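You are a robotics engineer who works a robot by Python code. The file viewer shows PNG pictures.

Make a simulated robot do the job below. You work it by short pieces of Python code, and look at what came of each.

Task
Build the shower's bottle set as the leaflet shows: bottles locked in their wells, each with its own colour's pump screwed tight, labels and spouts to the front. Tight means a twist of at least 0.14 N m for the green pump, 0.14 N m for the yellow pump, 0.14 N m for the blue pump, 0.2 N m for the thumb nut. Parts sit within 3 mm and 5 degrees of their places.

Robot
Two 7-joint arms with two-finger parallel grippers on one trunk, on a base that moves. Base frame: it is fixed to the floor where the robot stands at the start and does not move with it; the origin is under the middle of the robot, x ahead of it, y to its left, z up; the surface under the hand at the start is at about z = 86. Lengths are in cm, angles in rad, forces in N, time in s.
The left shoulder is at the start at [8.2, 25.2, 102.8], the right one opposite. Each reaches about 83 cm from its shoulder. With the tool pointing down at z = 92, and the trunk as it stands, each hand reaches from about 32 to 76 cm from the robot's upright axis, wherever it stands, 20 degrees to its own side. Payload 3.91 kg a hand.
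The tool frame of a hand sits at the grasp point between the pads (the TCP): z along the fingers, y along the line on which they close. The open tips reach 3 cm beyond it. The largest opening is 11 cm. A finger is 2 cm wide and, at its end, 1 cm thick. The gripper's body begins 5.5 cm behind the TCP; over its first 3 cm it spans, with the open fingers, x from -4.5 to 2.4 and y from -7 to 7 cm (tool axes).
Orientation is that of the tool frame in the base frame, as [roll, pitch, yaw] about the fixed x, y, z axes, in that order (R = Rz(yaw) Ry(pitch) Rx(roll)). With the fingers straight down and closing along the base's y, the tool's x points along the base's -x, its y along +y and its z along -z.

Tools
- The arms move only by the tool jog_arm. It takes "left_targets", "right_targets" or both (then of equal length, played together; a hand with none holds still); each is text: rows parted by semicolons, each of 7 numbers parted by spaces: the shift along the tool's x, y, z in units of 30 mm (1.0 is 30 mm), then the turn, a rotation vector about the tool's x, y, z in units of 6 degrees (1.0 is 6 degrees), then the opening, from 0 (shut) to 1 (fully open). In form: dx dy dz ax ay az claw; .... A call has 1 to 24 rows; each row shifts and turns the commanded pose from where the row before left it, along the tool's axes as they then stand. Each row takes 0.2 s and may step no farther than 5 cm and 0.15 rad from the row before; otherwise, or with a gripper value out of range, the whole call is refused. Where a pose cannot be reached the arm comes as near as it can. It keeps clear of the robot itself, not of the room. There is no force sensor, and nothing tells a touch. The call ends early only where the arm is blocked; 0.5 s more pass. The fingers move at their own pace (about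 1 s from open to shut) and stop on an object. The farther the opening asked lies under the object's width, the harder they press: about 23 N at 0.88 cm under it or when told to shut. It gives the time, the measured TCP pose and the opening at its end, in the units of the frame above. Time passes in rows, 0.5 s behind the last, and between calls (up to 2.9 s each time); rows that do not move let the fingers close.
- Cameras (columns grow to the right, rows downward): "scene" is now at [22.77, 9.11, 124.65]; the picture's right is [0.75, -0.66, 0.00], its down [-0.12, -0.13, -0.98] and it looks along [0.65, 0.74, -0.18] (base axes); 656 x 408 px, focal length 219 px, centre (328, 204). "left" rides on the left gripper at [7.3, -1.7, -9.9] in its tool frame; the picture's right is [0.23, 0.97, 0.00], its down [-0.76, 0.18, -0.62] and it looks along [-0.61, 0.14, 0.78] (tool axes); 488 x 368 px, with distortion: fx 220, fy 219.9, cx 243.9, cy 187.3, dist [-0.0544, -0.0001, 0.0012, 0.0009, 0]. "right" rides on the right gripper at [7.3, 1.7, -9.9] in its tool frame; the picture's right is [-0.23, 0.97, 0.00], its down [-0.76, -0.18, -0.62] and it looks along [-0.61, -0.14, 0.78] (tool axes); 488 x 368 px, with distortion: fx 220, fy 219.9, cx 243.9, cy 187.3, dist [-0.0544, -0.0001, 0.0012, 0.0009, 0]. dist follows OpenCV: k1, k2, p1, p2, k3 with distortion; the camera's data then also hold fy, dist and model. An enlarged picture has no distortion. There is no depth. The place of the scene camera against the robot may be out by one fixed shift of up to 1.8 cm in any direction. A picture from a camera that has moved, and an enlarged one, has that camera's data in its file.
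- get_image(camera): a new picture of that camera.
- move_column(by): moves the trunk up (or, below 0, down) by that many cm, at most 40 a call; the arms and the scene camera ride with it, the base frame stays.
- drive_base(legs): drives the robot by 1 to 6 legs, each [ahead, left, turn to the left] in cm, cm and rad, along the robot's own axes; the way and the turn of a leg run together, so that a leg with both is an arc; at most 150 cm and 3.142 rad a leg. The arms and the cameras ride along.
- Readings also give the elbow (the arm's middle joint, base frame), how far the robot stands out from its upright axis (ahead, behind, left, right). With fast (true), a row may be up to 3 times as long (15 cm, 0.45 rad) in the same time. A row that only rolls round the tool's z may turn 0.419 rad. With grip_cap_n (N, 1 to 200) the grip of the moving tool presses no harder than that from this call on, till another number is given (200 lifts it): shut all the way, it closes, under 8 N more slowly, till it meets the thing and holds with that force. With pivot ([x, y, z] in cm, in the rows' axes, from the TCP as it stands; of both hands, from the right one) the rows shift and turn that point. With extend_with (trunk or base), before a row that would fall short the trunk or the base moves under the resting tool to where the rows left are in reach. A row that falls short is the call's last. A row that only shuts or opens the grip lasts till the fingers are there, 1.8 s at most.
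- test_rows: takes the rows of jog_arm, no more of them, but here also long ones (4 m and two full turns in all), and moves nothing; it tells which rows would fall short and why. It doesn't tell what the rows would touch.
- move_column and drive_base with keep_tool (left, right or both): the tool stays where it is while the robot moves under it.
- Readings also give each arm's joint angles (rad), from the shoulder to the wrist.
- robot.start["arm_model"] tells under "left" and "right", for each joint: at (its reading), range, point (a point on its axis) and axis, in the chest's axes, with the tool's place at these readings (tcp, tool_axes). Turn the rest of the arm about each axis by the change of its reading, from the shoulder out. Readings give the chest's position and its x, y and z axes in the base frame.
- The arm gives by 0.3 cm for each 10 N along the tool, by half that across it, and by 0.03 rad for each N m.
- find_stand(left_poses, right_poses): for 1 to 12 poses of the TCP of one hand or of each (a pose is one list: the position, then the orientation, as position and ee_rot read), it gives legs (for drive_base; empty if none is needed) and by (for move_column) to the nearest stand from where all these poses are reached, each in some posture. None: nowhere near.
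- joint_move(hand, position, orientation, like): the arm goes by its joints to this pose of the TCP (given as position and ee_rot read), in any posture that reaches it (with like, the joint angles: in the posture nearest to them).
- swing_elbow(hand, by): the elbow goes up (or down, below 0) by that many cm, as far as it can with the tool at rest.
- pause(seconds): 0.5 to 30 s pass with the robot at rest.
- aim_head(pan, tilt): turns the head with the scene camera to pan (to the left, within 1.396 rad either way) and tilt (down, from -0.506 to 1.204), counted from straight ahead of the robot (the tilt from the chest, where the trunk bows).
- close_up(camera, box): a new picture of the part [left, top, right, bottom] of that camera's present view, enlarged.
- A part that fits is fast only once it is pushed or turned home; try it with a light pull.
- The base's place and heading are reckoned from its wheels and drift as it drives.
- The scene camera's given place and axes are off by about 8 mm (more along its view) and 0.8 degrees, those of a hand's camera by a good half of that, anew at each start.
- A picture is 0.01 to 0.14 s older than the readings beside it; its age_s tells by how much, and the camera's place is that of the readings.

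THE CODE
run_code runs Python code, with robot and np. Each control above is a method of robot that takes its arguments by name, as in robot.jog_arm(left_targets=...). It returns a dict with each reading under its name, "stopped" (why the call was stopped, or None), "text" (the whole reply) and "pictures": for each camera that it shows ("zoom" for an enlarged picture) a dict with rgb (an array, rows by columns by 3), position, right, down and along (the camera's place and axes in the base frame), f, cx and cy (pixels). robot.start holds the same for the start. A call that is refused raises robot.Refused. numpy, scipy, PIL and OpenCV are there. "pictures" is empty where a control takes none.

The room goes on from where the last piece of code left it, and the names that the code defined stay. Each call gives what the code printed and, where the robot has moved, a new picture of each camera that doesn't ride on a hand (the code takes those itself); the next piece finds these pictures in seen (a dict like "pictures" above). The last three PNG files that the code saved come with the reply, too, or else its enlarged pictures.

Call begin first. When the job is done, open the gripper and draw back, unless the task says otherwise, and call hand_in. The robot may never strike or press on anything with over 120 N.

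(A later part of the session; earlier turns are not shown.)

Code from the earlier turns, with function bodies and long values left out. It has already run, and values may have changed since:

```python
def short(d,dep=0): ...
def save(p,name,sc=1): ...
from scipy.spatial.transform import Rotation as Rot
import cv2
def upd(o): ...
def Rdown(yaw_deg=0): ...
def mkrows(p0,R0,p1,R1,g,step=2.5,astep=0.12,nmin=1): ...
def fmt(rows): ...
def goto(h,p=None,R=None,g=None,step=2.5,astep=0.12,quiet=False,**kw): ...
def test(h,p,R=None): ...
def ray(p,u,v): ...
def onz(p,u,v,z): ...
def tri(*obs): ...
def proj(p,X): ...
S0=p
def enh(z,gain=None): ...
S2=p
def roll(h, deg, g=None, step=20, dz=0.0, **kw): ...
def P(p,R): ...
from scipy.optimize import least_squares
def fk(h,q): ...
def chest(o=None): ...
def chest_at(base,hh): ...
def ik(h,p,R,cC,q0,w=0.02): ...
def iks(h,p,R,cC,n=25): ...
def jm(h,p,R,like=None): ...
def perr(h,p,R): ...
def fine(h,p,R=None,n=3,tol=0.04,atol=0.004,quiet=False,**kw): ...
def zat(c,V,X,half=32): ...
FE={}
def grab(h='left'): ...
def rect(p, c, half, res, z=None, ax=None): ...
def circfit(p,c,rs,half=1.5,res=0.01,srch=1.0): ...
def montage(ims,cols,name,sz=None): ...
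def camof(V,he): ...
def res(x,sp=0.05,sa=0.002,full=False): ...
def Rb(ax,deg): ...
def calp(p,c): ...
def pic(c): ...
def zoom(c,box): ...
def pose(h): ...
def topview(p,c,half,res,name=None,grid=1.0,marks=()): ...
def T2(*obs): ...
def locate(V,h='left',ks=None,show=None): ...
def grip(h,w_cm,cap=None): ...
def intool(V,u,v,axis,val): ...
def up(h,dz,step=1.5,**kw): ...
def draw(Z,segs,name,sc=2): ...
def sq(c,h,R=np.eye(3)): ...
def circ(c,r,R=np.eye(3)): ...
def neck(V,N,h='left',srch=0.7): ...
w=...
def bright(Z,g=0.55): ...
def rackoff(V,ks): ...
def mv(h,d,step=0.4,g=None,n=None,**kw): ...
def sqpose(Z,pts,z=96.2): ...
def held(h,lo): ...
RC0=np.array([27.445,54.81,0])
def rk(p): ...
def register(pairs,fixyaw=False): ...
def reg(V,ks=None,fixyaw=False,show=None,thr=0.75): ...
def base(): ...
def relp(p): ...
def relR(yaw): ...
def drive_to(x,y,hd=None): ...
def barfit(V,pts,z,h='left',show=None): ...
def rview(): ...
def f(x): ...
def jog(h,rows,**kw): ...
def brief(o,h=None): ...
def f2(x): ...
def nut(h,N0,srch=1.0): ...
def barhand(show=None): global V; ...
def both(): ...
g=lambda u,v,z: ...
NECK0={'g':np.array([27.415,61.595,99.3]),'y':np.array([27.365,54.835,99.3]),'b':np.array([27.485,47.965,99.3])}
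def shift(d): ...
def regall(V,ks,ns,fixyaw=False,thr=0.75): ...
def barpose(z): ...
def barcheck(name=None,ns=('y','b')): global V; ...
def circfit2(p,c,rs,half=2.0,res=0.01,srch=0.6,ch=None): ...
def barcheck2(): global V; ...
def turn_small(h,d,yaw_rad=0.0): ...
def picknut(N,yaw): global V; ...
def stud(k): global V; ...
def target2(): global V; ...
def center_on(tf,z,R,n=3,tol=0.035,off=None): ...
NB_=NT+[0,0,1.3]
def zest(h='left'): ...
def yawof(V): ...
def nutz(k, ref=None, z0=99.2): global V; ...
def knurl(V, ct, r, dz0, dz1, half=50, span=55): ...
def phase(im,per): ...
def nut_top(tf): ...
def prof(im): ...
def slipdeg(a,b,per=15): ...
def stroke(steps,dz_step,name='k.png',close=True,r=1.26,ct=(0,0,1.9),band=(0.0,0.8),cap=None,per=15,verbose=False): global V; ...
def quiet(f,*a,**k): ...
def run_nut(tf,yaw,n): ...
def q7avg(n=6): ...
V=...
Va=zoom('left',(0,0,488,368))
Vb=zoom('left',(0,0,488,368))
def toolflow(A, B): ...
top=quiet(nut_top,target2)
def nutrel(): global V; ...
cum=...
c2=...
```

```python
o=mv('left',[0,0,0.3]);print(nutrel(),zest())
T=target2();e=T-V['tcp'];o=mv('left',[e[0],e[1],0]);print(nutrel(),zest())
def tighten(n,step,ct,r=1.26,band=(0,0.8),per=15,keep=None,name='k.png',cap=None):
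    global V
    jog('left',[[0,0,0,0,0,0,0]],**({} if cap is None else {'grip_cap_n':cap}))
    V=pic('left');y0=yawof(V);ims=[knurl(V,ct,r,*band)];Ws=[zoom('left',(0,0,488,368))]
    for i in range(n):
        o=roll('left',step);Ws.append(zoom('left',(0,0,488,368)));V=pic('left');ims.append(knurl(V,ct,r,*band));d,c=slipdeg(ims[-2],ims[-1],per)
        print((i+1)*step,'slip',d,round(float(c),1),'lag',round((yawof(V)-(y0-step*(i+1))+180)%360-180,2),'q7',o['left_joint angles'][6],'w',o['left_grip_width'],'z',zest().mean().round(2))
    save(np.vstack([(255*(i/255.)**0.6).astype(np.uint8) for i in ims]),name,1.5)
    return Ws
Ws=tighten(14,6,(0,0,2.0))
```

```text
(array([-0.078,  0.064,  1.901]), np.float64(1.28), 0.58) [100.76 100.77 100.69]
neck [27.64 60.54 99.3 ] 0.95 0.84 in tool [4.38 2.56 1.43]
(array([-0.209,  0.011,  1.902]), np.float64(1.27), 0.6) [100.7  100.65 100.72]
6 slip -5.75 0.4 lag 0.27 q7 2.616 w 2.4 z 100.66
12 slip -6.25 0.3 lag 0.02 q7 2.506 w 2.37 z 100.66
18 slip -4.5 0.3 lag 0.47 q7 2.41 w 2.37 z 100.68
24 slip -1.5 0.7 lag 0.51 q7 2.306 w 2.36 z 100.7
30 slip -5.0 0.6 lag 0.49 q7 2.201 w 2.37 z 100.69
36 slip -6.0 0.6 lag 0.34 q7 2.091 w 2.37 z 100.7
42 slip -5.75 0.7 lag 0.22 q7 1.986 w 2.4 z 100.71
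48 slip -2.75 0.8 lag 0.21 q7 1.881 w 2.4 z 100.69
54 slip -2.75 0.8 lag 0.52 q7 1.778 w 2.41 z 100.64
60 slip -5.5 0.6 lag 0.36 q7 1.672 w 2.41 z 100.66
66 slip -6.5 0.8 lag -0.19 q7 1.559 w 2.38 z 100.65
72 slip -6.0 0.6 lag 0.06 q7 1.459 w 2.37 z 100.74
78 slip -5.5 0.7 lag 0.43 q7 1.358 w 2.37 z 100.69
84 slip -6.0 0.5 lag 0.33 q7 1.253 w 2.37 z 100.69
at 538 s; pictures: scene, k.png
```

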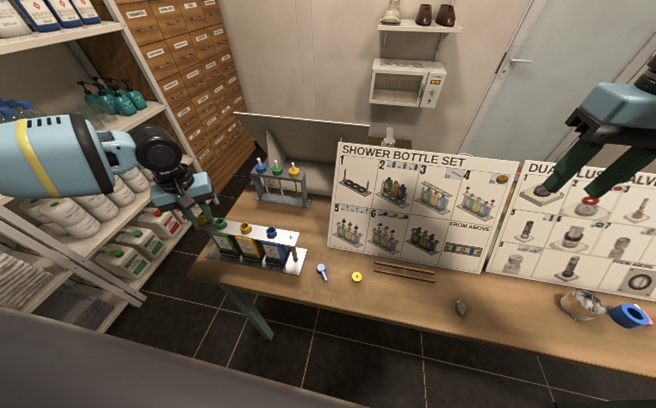

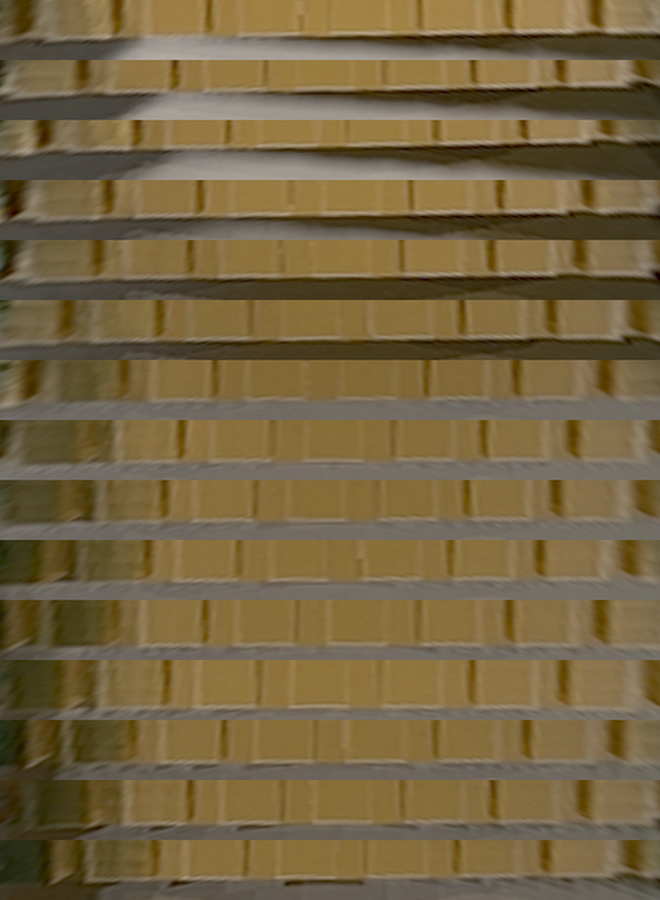

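```python
def freerun(Ws,step,open_w=3.5):
    n=len(Ws)-1;quiet(grip,'left',open_w);roll('left',-step*(n+1));roll('left',step);out=[]
    for i in range(n):
        o=roll('left',step);x,m,e=toolflow(Ws[i+1],zoom('left',(0,0,488,368)));out.append(-x[2]/0.03)
    print('twist N m',np.round(out,2));return out
tq=freerun(Ws,6)
```

```text
twist N m [ 0.13  0.19  0.3   0.54  0.35  0.09  0.16  0.29  0.33  0.07 -0.04  0.
  0.4   0.24]
at 549 s; pictures: scene, 1529_zoom.png, 1531_zoom.png, 1533_zoom.png
```

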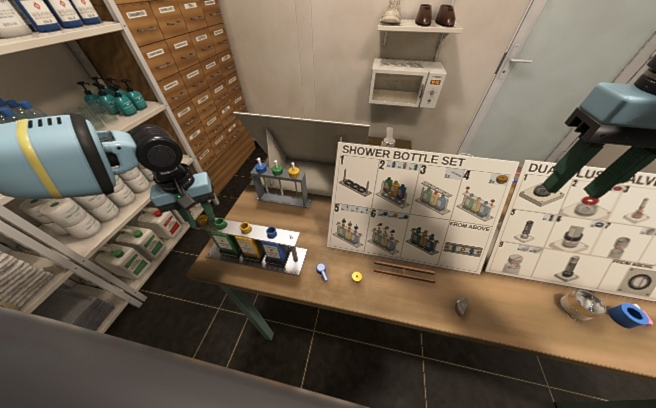

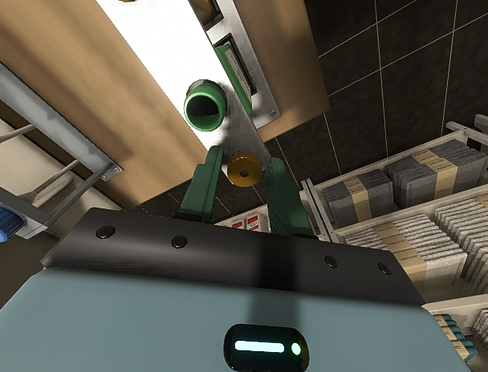

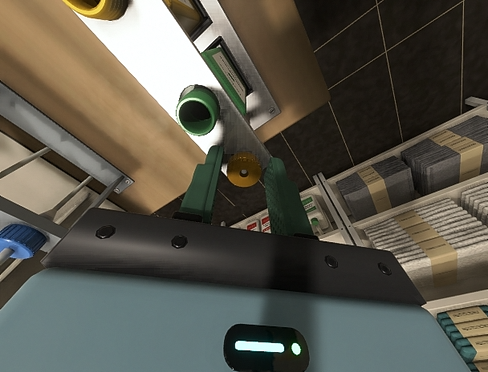

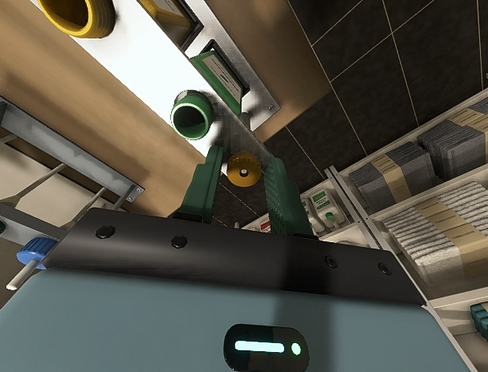

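```python
o=roll('left',-84);o=mv('left',[0,0,0.3]);print(nutrel(),zest())
V=pic('left');k0=knurl(V,(0,0,2.0),1.26,0,0.7)
Ws=tighten(12,6,(0,0,2.0),band=(0,0.7))
tq=freerun(Ws,6)
o=roll('left',-78);o=roll('left',6);V=pic('left');k1=knurl(V,(0,0,2.0),1.26,0,0.7);print('nut turned by',slipdeg(k0,k1))
save(np.vstack([k0,k1]),'k2.png',2)
```

```text
(array([-0.02 , -0.075,  1.9  ]), np.float64(1.24), 0.57) [101.01 101.01 100.9 ]
6 slip -4.5 0.8 lag 0.51 q7 2.616 w 2.38 z 101.01
12 slip -5.75 0.7 lag 0.62 q7 2.517 w 2.39 z 101.0
18 slip -7.25 0.7 lag 0.05 q7 2.403 w 2.4 z 100.96
24 slip -5.5 0.7 lag 0.23 q7 2.304 w 2.37 z 100.98
30 slip -5.5 0.7 lag 0.51 q7 2.203 w 2.35 z 101.01
36 slip -5.25 0.7 lag 0.48 q7 2.098 w 2.35 z 100.99
42 slip -5.5 0.8 lag 0.51 q7 1.995 w 2.35 z 100.96
48 slip -5.75 0.7 lag 0.44 q7 1.888 w 2.35 z 100.94
54 slip -6.0 0.8 lag 0.25 q7 1.778 w 2.4 z 100.95
60 slip -5.25 0.8 lag 0.17 q7 1.674 w 2.41 z 101.0
66 slip -4.0 0.6 lag 0.29 q7 1.569 w 2.41 z 100.99
72 slip -6.5 0.8 lag -0.03 q7 1.454 w 2.4 z 101.05
twist N m [ 0.4   0.52 -0.06  0.24  0.36  0.48  0.3   0.32  0.25  0.1   0.38  0.02]
nut turned by (-6.25, np.float64(0.6602925133268887))
at 569 s; pictures: scene, k.png, k2.png
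```

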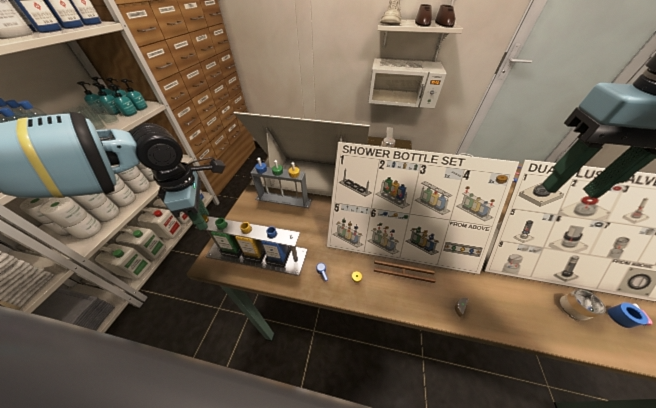

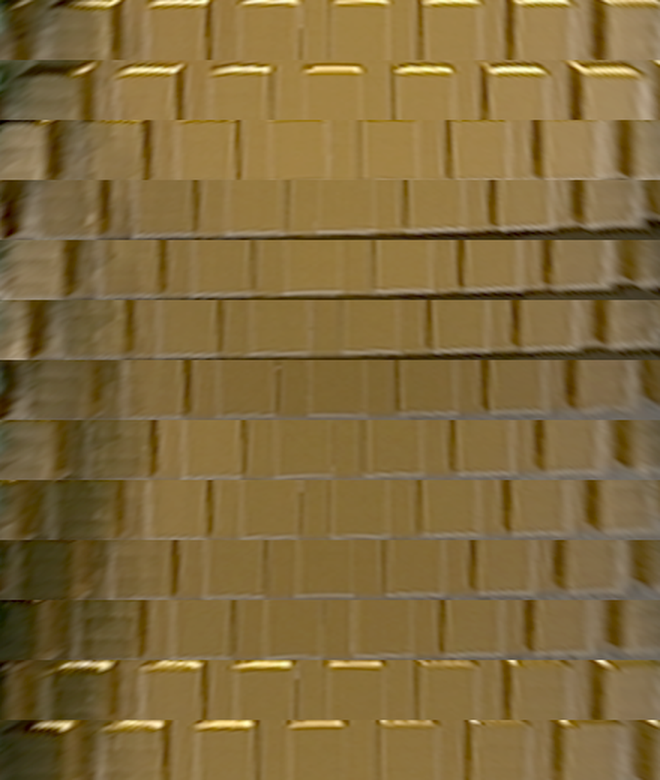

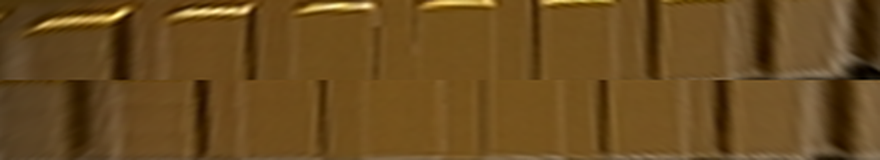

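```python
o=up('left',6,1.5)
o=goto('left',[27.5,44,106],Rdown(0),g=4.2/11,astep=0.14,quiet=True)
V=pic('left');lo=locate(V,ks=['s1','s2','t1']);Xb=neck(V,rk(NECK0['b']));D1=lo['t1'][0]-Xb;print(D1)
o=goto('left',[26.2,24.4,106],Rdown(0),step=2.5,quiet=True)
o=goto('left',[26.0,24.4,96],Rdown(0),step=2.5,quiet=True)
V=pic('left');save(V,'l.png',1.5)
NT=picknut(np.array([25.6,24.9,87.3]),0);NB_=NT+[0,0,1.3]
```

```text
s1 [24.26 40.66 86.66] [-0.09 -0.03  0.  ] 0.39 0.95
s2 [31.24 41.41 86.64] [0.3  0.73 0.  ] 0.41 0.49
t1 [27.59 41.95 98.82] [-0.07 -0.01  0.  ] 0.19 0.98
neck [27.63 46.88 99.3 ] 0.97 0.96 in tool [-0.08  2.64  6.9 ]
[-0.03916135 -4.92395243 -0.47957031]
nut [26.08 24.54 87.3 ] 0.34 0.99 in tool [-0.07  0.13  8.94] tcp [25.99 24.38 96.24]
nut [25.95 24.54 87.3 ] 0.33 0.99 in tool [0.08 0.01 3.63] tcp [26.02 24.51 90.93]
nut [25.8  24.62 87.3 ] 0.34 0.65 in tool [-0.13 -0.11  2.06] tcp [25.67 24.74 89.36]
nut [25.86 24.55 87.3 ] 0.34 0.68 in tool [-0.01  0.05  1.91] tcp [25.85 24.51 89.21]
width 2.37 None
nut [25.84 24.5  87.3 ] 0.34 0.63 in tool [-0.   0.   1.9] tcp [25.84 24.51 89.2 ]
nut [26.12 24.57 88.73] 0.34 0.73 in tool [-0.01  0.01  1.9 ] tcp [26.11 24.56 90.63]
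at 582 s; pictures: scene, l.png
```

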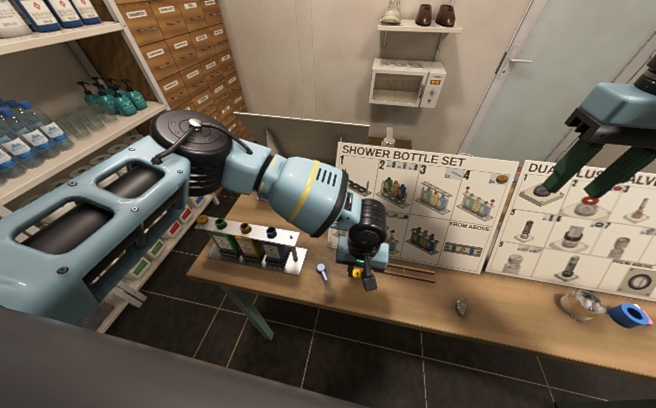

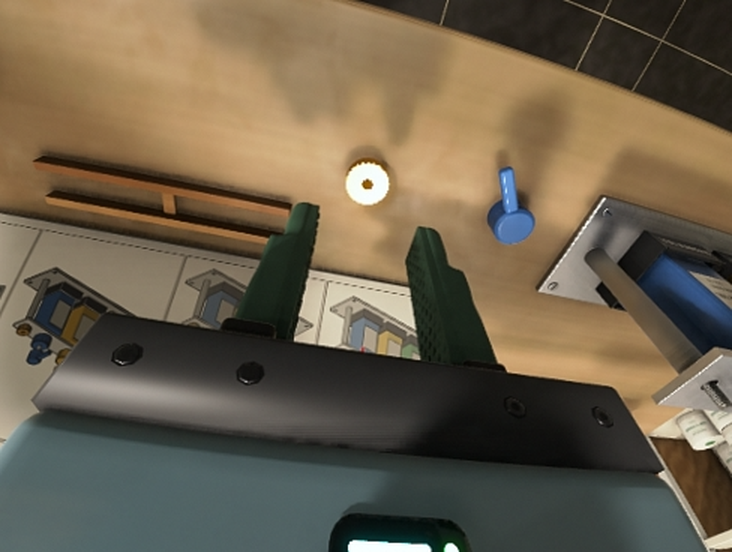

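```python
def target1():
    global V
    V=pic('left');return neck(V,rk(NECK0['b']))+D1
o=goto('left',[26.5,26,105.5],step=2,quiet=True);held('left',2.2)
T=FE['t1']
o=goto('left',[T[0],T[1],105],Rdown(0),step=2);held('left',2.2)
X,im=stud('t1');print(X-target1())
center_on(target1,102.35,Rdown(0),off=NB_)
for i in range(5):
    o=mv('left',[0,0,-0.22]);T=quiet(target1);print((T-w(NB_)).round(2),zest(),nutrel())
save(zat('left',V,w([1,0,3]),half=60),'z0.png',1.5)
S=pic('scene');save(zat('scene',S,w(NT),half=20),'z1.png',1.2)
```

```text
left [27.85, 42.03, 105.06] [-3.139, -0.01, 3.139] w 2.37 q [1.969, 0.719, -1.948, 1.993, 1.682, -1.311, 1.22]
t1 [27.51 41.88 98.82] 0.2 0.94 in tool [ 0.12 -0.14  6.31] tilt [ 0.0095 -0.0005]
neck [27.55 46.8  99.3 ] 0.97 0.98 in tool [0.1  4.77 5.83]
[0.   0.01 0.  ]
neck [27.55 46.8  99.3 ] 0.97 0.98 in tool [0.1  4.77 5.83]
  err [-0.151 -0.158] tcp z 105.13 tilt [-0.0005  0.0095 -0.0035]
neck [27.67 46.87 99.3 ] 0.96 0.98 in tool [0.04 4.97 2.94]
  err [-0.091  0.037] tcp z 102.25 tilt [-0.0006 -0.0079  0.0016]
neck [27.54 46.84 99.3 ] 0.95 0.99 in tool [0.04 4.94 2.9 ]
  err [-0.086  0.015] tcp z 102.21 tilt [-0.0023  0.0031  0.0021]
neck [27.47 46.78 99.3 ] 0.95 0.99 in tool [-0.09  4.99  3.13]
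  err [0.036 0.063] tcp z 102.44
[ 0.09 -0.03 -0.24] [102.25 102.26 102.32] (array([-0.005,  0.005,  1.9  ]), np.float64(1.25), 0.58)
[ 0.05 -0.05 -0.08] [102.26 102.1  102.24] (array([-0.005,  0.005,  1.9  ]), np.float64(1.25), 0.58)
[-0.1  -0.11  0.22] [102.01 101.8  101.99] (array([-0.005,  0.005,  1.9  ]), np.float64(1.25), 0.6)
[-0.02 -0.03  0.3 ] [101.7  101.72 101.72] (array([-0.005,  0.005,  1.9  ]), np.float64(1.25), 0.61)
[-0.01 -0.02  0.41] [101.67 101.61 101.59] (array([-0.005,  0.005,  1.9  ]), np.float64(1.25), 0.61)
at 591 s; pictures: scene, z0.png, z1.png
```

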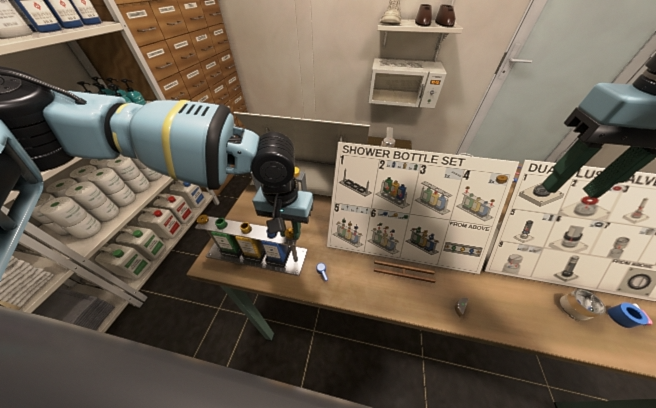

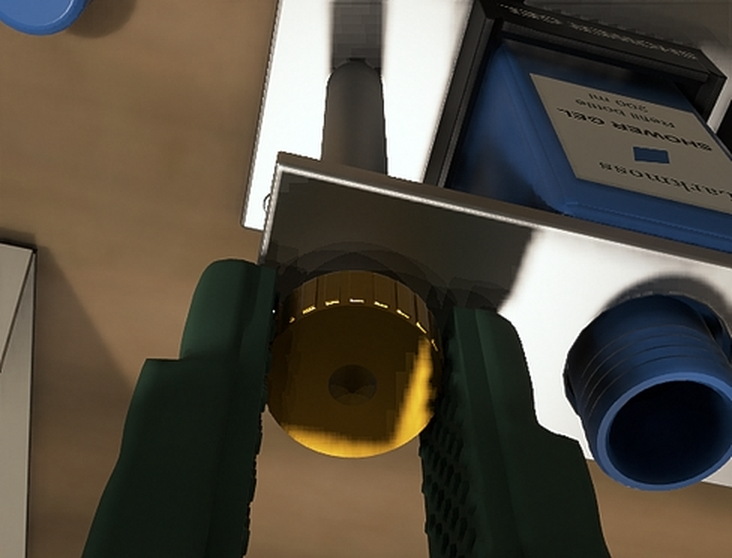

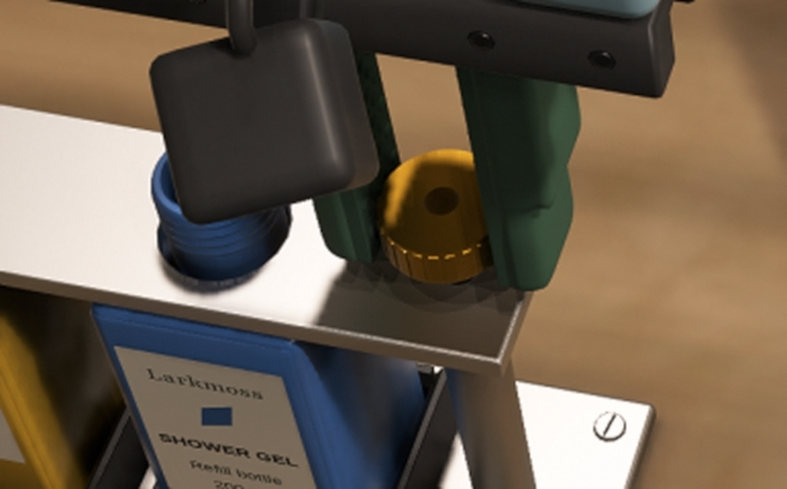

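```python
for i in range(3):
    o=mv('left',[0,0,-0.17]);T=quiet(target1);print((T-w(NB_)).round(2),zest(),nutrel())
tot,sl=stroke([37.5]*6,0.1,close=False,ct=(0,0,1.9))
o=grip('left',3.5);print(zest())
o=roll('left',-225,step=23)
CURK='t1';print('top',nut_top(target1))
quiet(center_on,target1,101.25,Rdown(0),off=NB_,n=3,tol=0.05);print('top',quiet(nut_top,target1),V['tcp'])
save(zat('left',V,w([1,0,3]),half=60),'z0.png',1.5)
```

```text
[-0.06 -0.03  0.69] [101.35 101.33 101.31] (array([-0.015,  0.005,  1.9  ]), np.float64(1.25), 0.61)
[-0.05 -0.03  0.69] [101.35 101.33 101.31] (array([-0.015, -0.005,  1.9  ]), np.float64(1.25), 0.6)
[-0.05 -0.03  0.7 ] [101.35 101.32 101.31] (array([-0.015, -0.005,  1.9  ]), np.float64(1.25), 0.61)
stroke 225.0 [(0.0, 0.9, 0.17), (-0.5, 0.9, 0.13), (0.0, 0.9, 0.22), (0.0, 1.0, 0.29), (0.0, 1.0, -0.01), (0.0, 0.9, 0.28)] z 101.22 w 2.36 q7 -2.663
width 3.48 None
[100.85 100.78 100.92]
neck [27.48 46.86 99.3 ] 0.95 0.76 in tool [-0.14  4.92  1.47]
top 99.49260961832145
top 99.49265084585589 [ 27.51784662  41.9504855  101.11646579]
at 602 s; pictures: scene, k.png, z0.png
```

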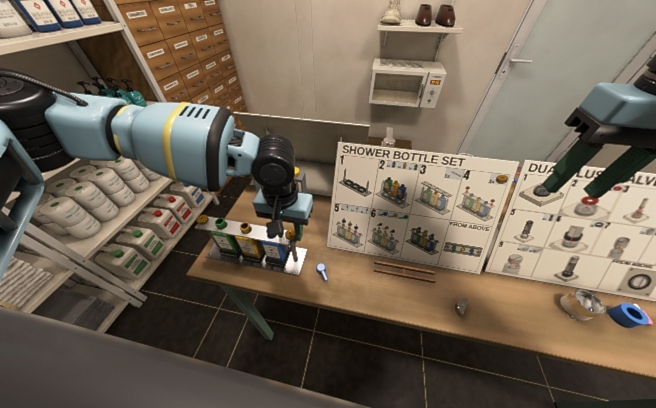

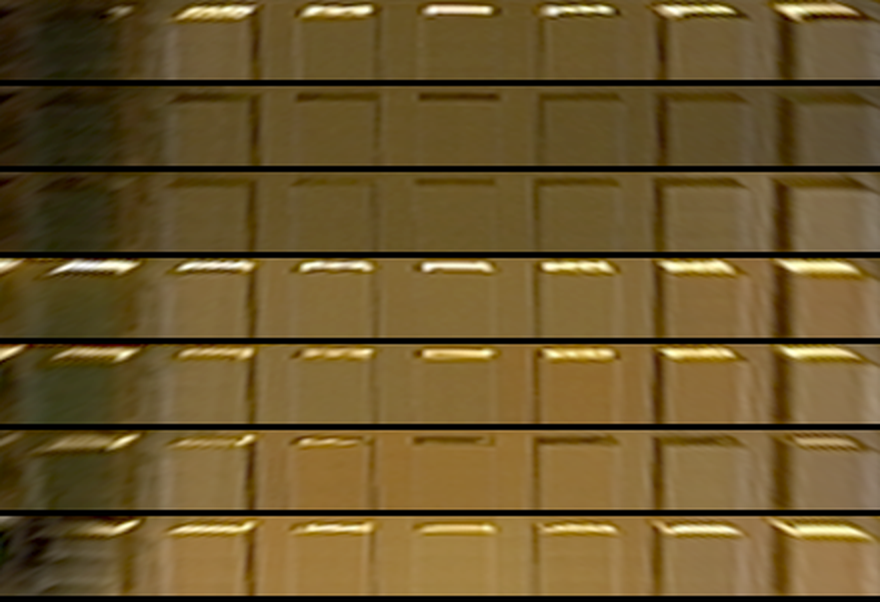

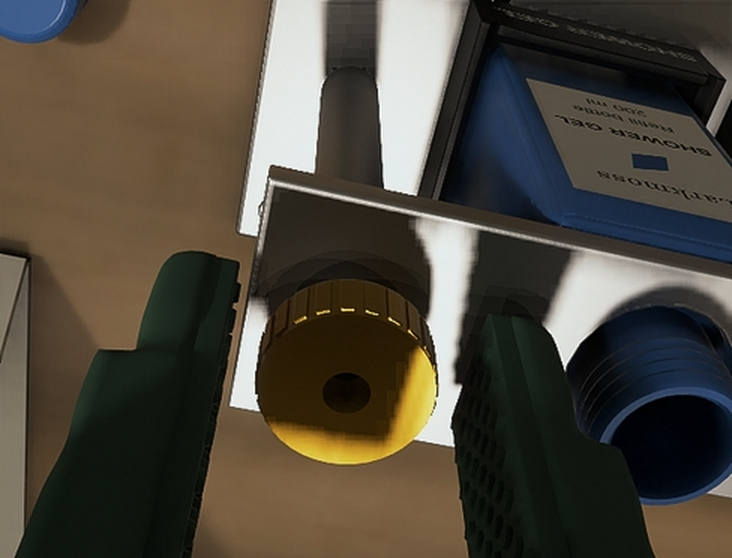

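```python
def run_nut1(n):
    for i in range(n):
        top=quiet(nut_top,target1)
        quiet(center_on,target1,max(101.0,top+1.8),Rdown(0),off=NB_,n=2,tol=0.06)
        top=quiet(nut_top,target1);zt=V['tcp'][2];print('top',round(top,2),'tcp',V['tcp'].round(2))
        roll('left',-90,step=23)
        tot,slipped=stroke([52.5]*6,0.08,ct=(0,0,zt-top+0.05))
        quiet(grip,'left',3.5);roll('left',90-tot,step=23) if abs(90-tot)>1 else None
        if slipped: return True
    return False
print(run_nut1(6));print('top',quiet(nut_top,target1),V['tcp'])
```

```text
top 99.48 tcp [ 27.54  41.84 101.45]
stroke 315.0 [(0.0, 0.9, -0.51), (0.0, 0.8, -0.46), (-0.25, 0.9, -0.6), (-0.25, 0.9, -0.29), (-0.25, 0.9, -0.44), (-0.25, 0.9, -0.2)] z 101.29 w 2.4 q7 -2.663
top 99.4 tcp [ 27.47  41.79 101.26]
stroke 262.5 [(0.0, 0.7, 0.12), (-0.5, 0.6, 0.09), (0.0, 0.7, 0.25), (-0.5, 0.6, 0.36), (-1.5, 0.5, -0.23)] z 101.28 w 2.35 q7 -1.763
True
top 99.32461474983471 [ 27.49477107  41.86108847 101.1378382 ]
at 625 s; pictures: scene, k.png
```

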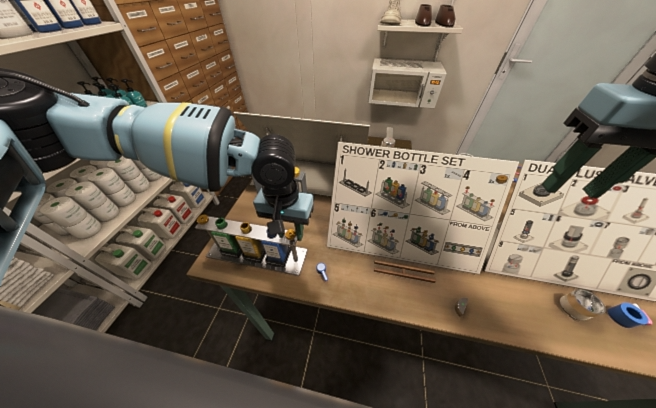

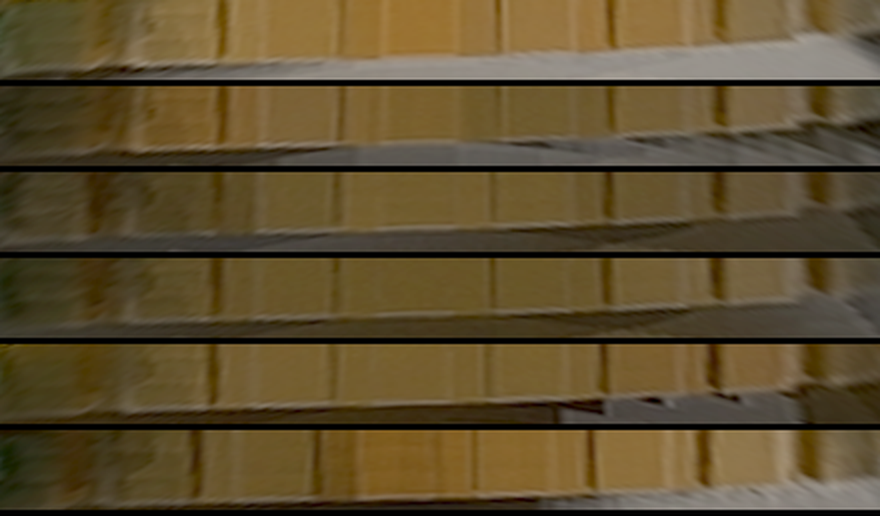

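```python
for i in range(3):
    r_=run_nut1(4);top=quiet(nut_top,target1);print(r_,'top',top)
    if top<99.17: break
```

```text
top 99.32 tcp [ 27.49  41.86 101.14]
stroke 315.0 [(0.0, 0.8, -0.24), (0.25, 0.8, -0.04), (0.25, 0.8, -0.06), (0.0, 0.9, 0.19), (0.0, 0.9, 0.05), (0.0, 0.9, -0.1)] z 101.26 w 2.36 q7 -2.676
top 99.22 tcp [ 27.68  41.87 101.14]
stroke 315.0 [(0.0, 0.9, -0.36), (0.0, 0.8, -0.29), (0.0, 0.9, -0.2), (0.0, 0.9, -0.28), (0.0, 0.9, -0.1), (0.0, 0.9, -0.08)] z 100.98 w 2.35 q7 -2.66
top 99.17 tcp [ 27.49  41.85 100.96]
stroke 105.0 [(-0.25, 0.9, -0.13), (-4.75, 0.7, -0.19)] z 100.9 w 2.38 q7 0.991
True top 99.13235771492228
at 655 s; pictures: scene, k.png
```

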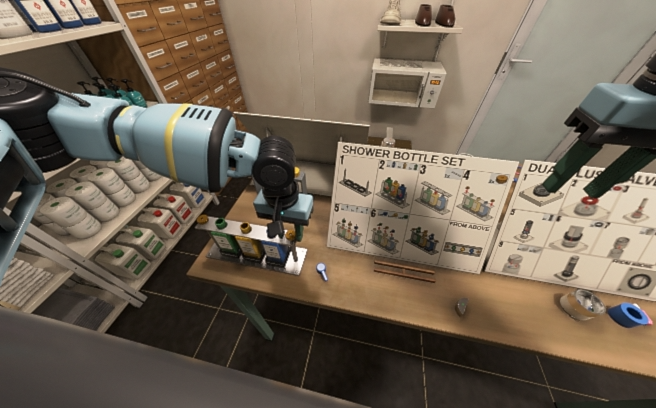

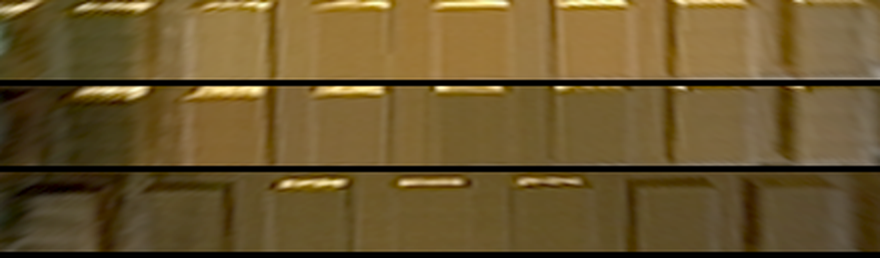

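```python
quiet(center_on,target1,101.0,Rdown(0),off=NB_,n=3,tol=0.05);print(zest())
o=roll('left',-66);o=roll('left',6)
Ws=tighten(20,6,(0,0,2.0),band=(0,0.7))
tq=freerun(Ws,6)
```

```text
[100.97 100.89 100.93]
6 slip -5.75 0.7 lag 0.16 q7 2.201 w 2.37 z 100.97
12 slip -5.5 0.6 lag 0.05 q7 2.094 w 2.38 z 100.95
18 slip -4.75 0.8 lag 0.34 q7 1.99 w 2.38 z 101.0
24 slip -6.5 0.6 lag 0.34 q7 1.892 w 2.37 z 100.95
30 slip -5.25 0.6 lag 0.24 q7 1.784 w 2.37 z 100.95
36 slip -3.75 0.8 lag 0.35 q7 1.681 w 2.38 z 100.97
42 slip -0.75 0.9 lag 0.5 q7 1.58 w 2.37 z 100.96
48 slip -3.5 0.8 lag 0.47 q7 1.475 w 2.39 z 100.95
54 slip -6.75 0.7 lag -0.09 q7 1.361 w 2.39 z 100.92
60 slip -5.0 0.6 lag 0.05 q7 1.258 w 2.37 z 100.94
66 slip -5.75 0.8 lag 0.27 q7 1.155 w 2.36 z 100.96
72 slip -6.5 0.5 lag 0.28 q7 1.056 w 2.36 z 100.95
78 slip -6.0 0.5 lag -0.06 q7 0.944 w 2.36 z 100.99
84 slip -4.75 0.5 lag 0.17 q7 0.845 w 2.36 z 101.04
90 slip -5.25 0.7 lag 0.13 q7 0.738 w 2.37 z 101.02
96 slip -3.75 0.6 lag 0.57 q7 0.635 w 2.38 z 101.02
102 slip -5.75 0.8 lag -0.01 q7 0.525 w 2.38 z 101.0
108 slip -6.25 0.8 lag 0.04 q7 0.421 w 2.38 z 100.95
114 slip -5.75 0.7 lag 0.46 q7 0.319 w 2.38 z 101.0
120 slip -5.0 0.7 lag 0.48 q7 0.216 w 2.36 z 100.98
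twist N m [0.05 0.2  0.47 0.25 0.16 0.33 0.29 0.44 0.   0.08 0.3  0.25 0.01 0.24
 0.23 0.37 0.23 0.12 0.25 0.36]
at 682 s; pictures: scene, k.png
```

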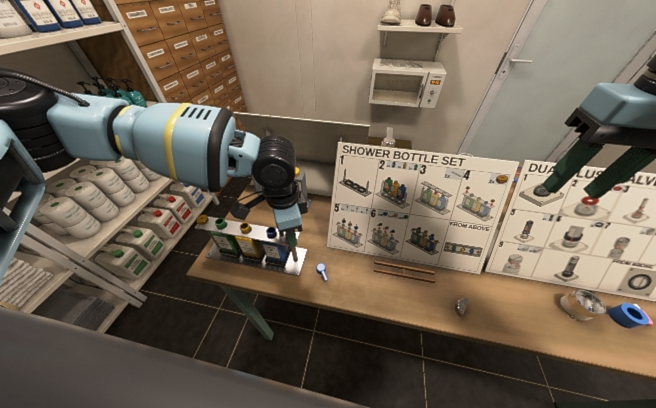

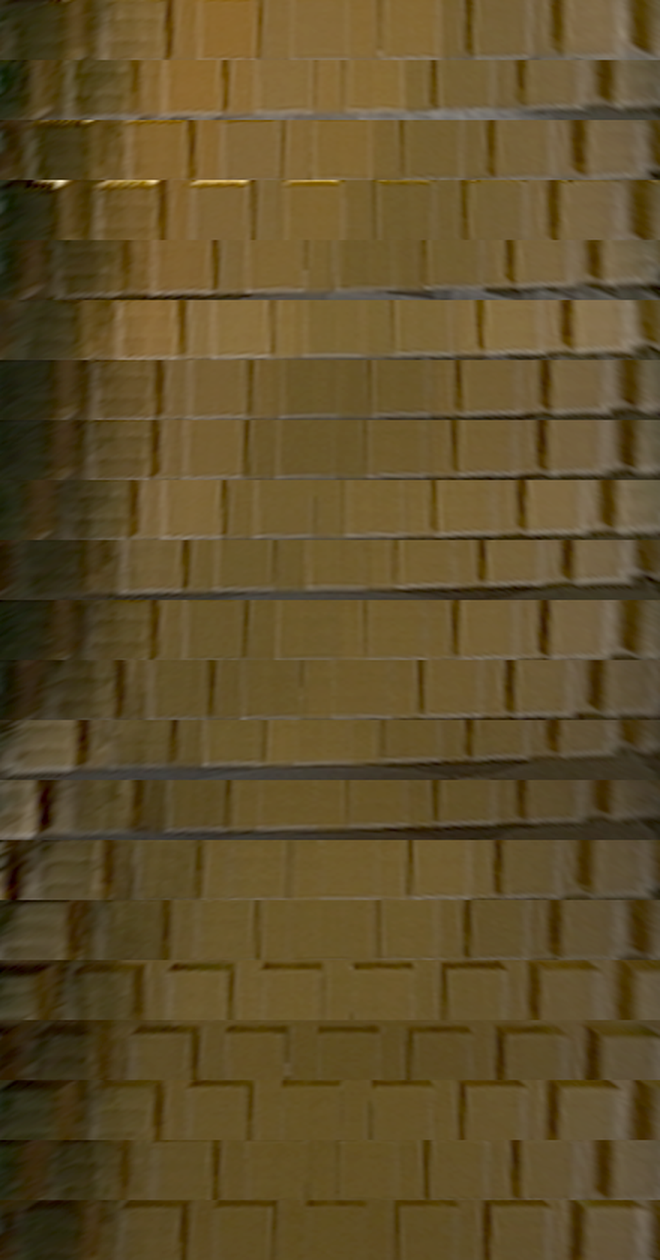

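```python
o=roll('left',-126);o=roll('left',6)
Ws=tighten(14,6,(0,0,2.0),band=(0,0.7))
tq=freerun(Ws,6)
o=up('left',7,1.5)
S=pic('scene');save(zat('scene',S,rk(RC0+[0,0,96]),half=36),'z1.png',2)
```

```text
6 slip -4.5 0.7 lag 0.5 q7 2.21 w 2.38 z 101.04
12 slip -6.25 0.7 lag -0.07 q7 2.096 w 2.41 z 101.02
18 slip -5.5 0.8 lag 0.28 q7 1.997 w 2.41 z 101.01
24 slip -5.0 0.6 lag 0.37 q7 1.888 w 2.39 z 101.08
30 slip -6.0 0.7 lag 0.2 q7 1.782 w 2.39 z 101.03
36 slip -6.0 0.7 lag 0.2 q7 1.679 w 2.39 z 101.12
42 slip -6.25 0.7 lag -0.06 q7 1.571 w 2.38 z 101.05
48 slip -5.0 0.6 lag 0.27 q7 1.47 w 2.39 z 101.05
54 slip -4.5 0.6 lag 0.4 q7 1.374 w 2.4 z 101.05
60 slip -5.5 0.7 lag 0.44 q7 1.262 w 2.41 z 101.04
66 slip -5.5 0.8 lag 0.3 q7 1.157 w 2.38 z 101.01
72 slip -6.75 0.8 lag 0.04 q7 1.049 w 2.37 z 101.01
78 slip -5.25 0.8 lag 0.42 q7 0.955 w 2.36 z 101.0
84 slip -6.5 0.6 lag 0.05 q7 0.836 w 2.36 z 100.98
twist N m [0.39 0.09 0.21 0.2  0.19 0.15 0.2  0.34 0.31 0.41 0.25 0.18 0.37 0.09]
at 705 s; pictures: scene, k.png, z1.png
```

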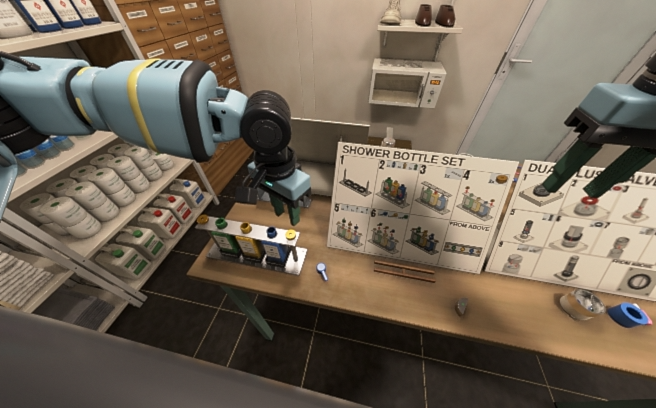

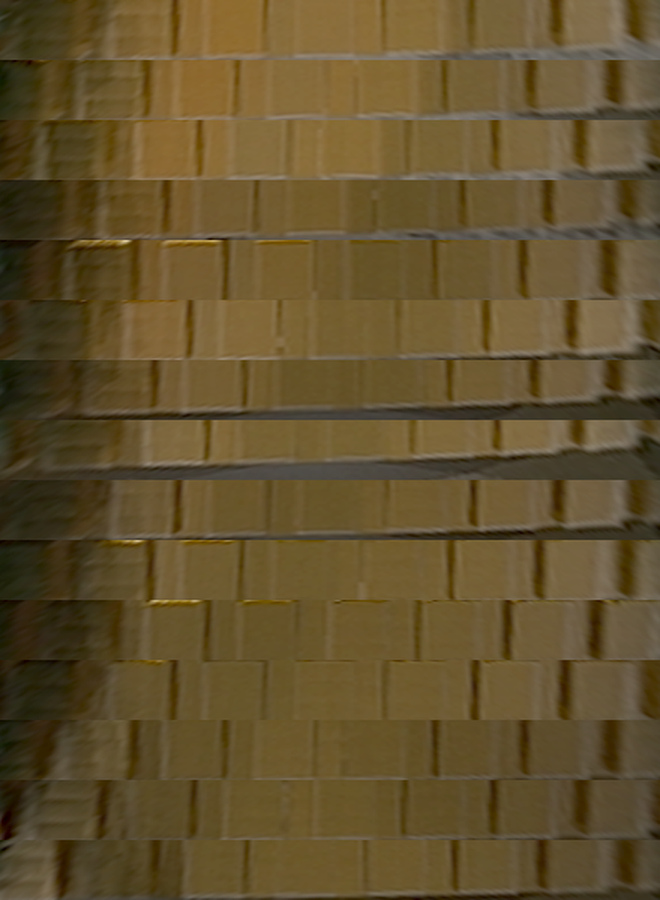

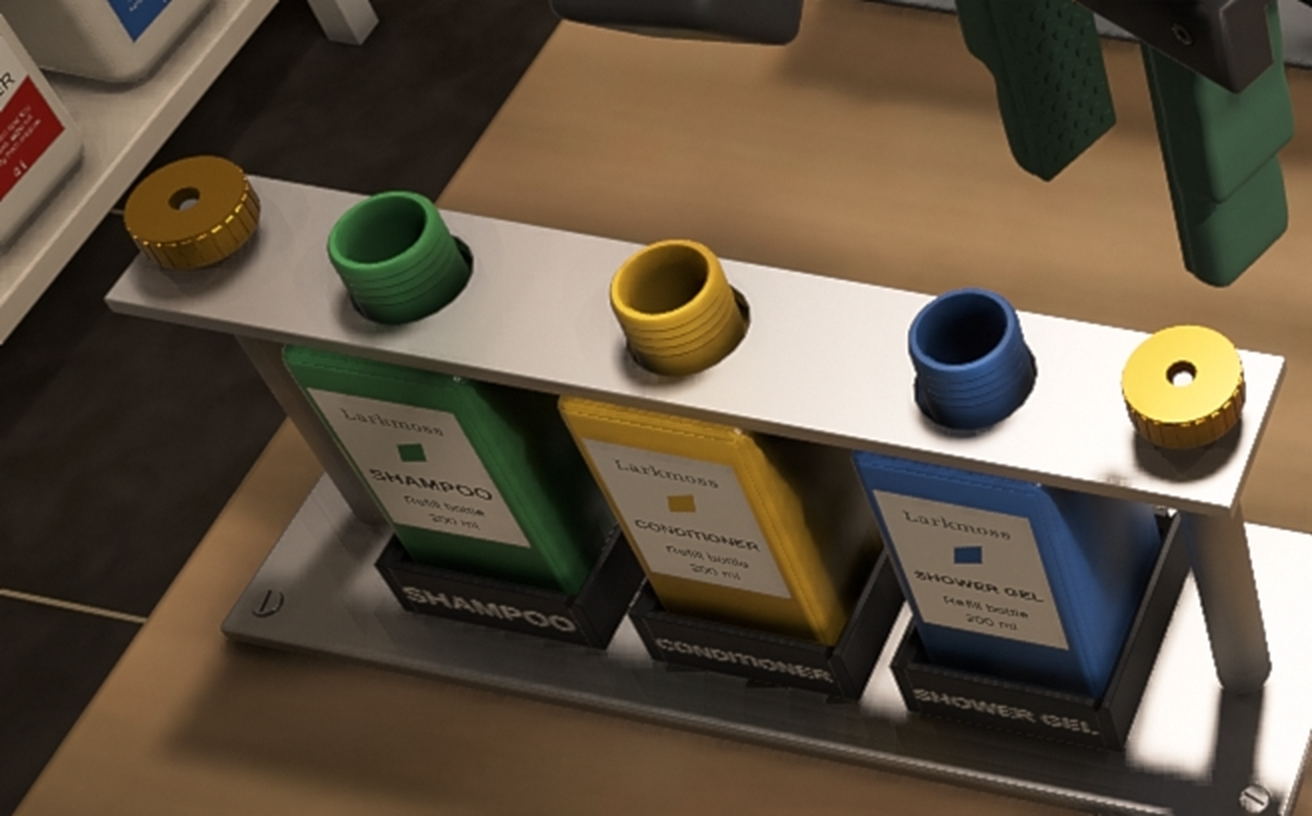

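```python
o=goto('left',[36,52,112],Rdown(0),g=1.0,astep=0.14,quiet=True)
o=goto('left',[41,53.7,110],Rb('y',-25)@Rdown(0),astep=0.1)
P1=pic('left');save(P1,'l.png',2)
Zp1=zat('left',P1,[50.2,53.7,95],half=85);save(Zp1,'z0.png',2)
S=pic('scene');Zs=zoom('scene',(215,95,385,215));save(Zs,'z1.png',2)
```

```text
left [40.94, 53.78, 110.09] [3.14, 0.435, 3.139] w 11.01 q [2.046, 0.929, -1.97, 1.812, 1.384, -1.126, 0.937]
at 708 s; pictures: scene, l.png, z0.png, z1.png
```

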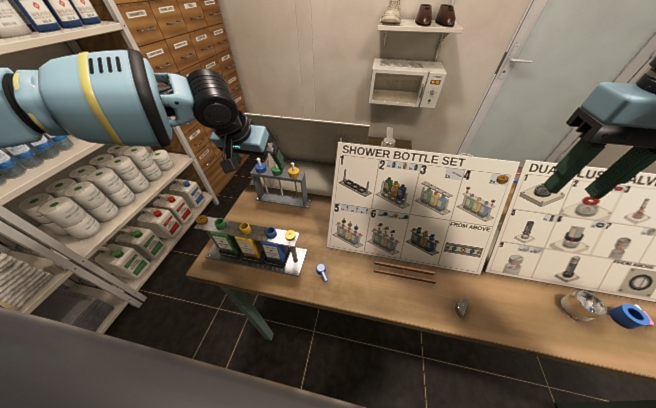

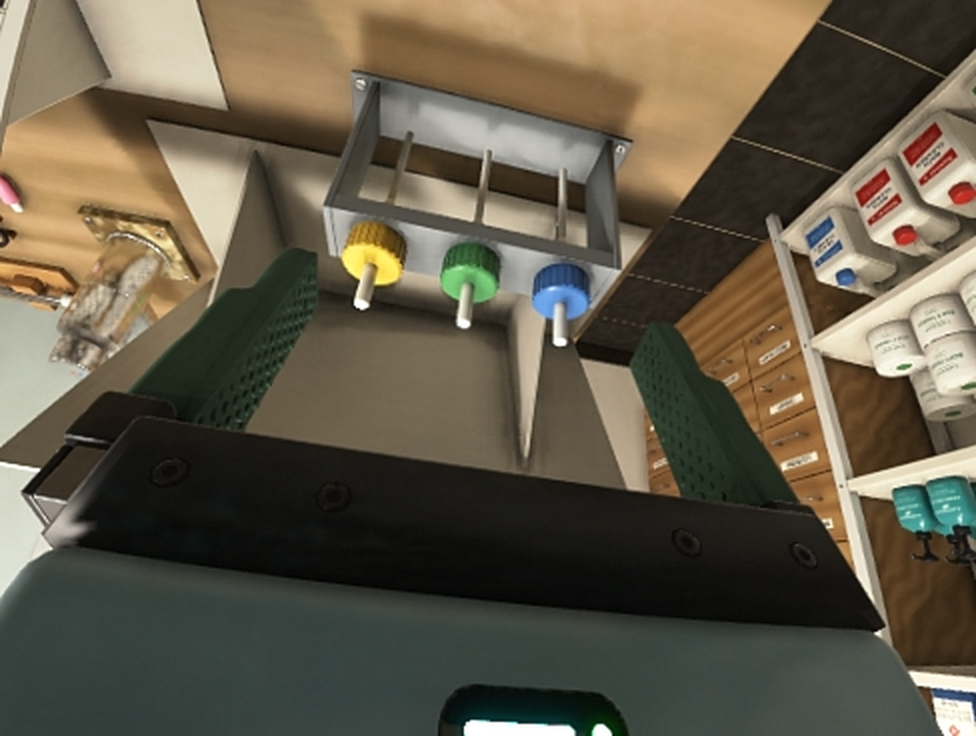

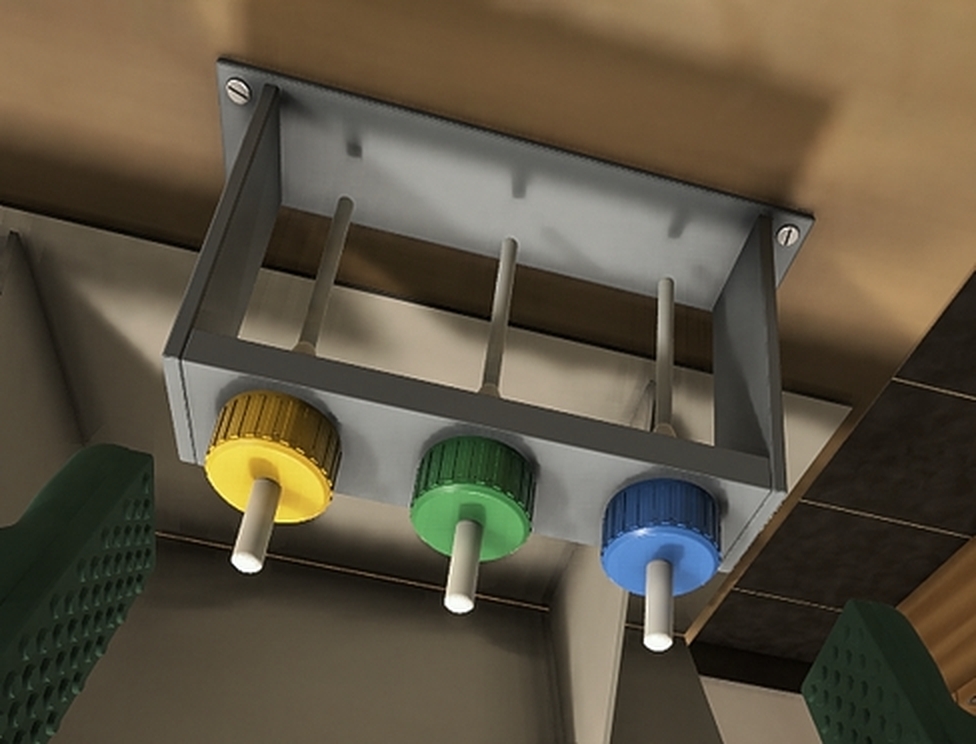

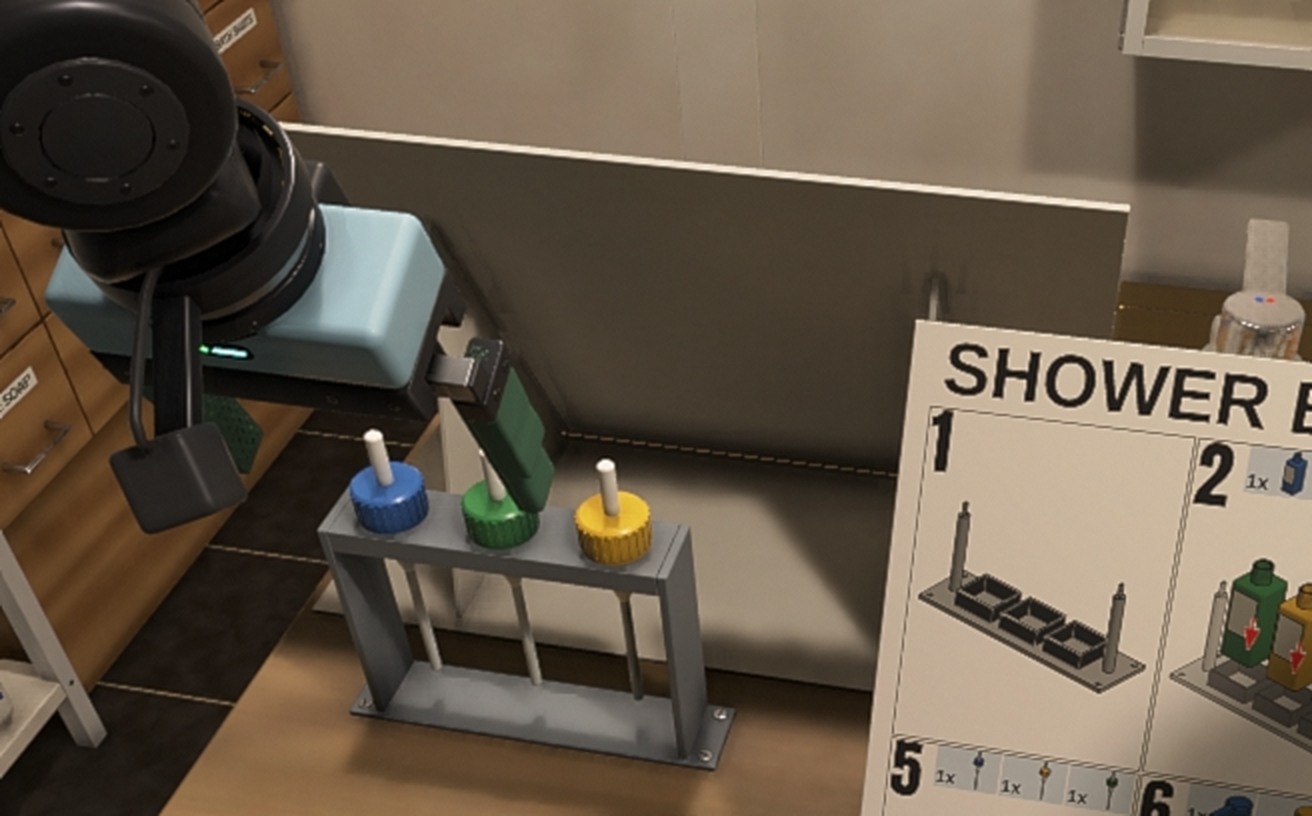

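```python
print('leaflet3 top',tri((S0,290,199.5),(S2,61.5,212)),tri((S0,412,228),(S2,223,212.5)),T2((Zs,1129,208),(S2,446,425)))
print('leaflet1 top',tri((S0,341.5,230.5),(S2,169,240)))
o=goto('left',[48,53.7,111],Rdown(0),astep=0.1)
P2=pic('left');Zp2=zat('left',P2,[50.2,53.7,97],half=85);save(Zp2,'z0.png',2)
for yw in(0,-90):
    test('left',[50.3,58.8,101.5],Rdown(yw));test('left',[50.3,58.8,114],Rdown(yw))
```

```text
leaflet3 top (array([ 58.78,  67.7 , 113.88]), [0.38, 0.38]) (array([ 60.31,  27.82, 112.99]), [0.41, 0.41]) (array([ 58.14,  26.1 , 114.23]), [0.22, 0.22])
leaflet1 top (array([ 48.64,  34.45, 113.5 ]), [0.43, 0.43])
left [47.92, 53.74, 110.87] [-3.14, -0.004, -3.139] w 11.01 q [1.927, 0.524, -1.906, 0.974, 1.855, -1.497, 0.412]
every row is in reach
every row is in reach
every row is in reach
every row is in reach
at 709 s; pictures: scene, z0.png
```

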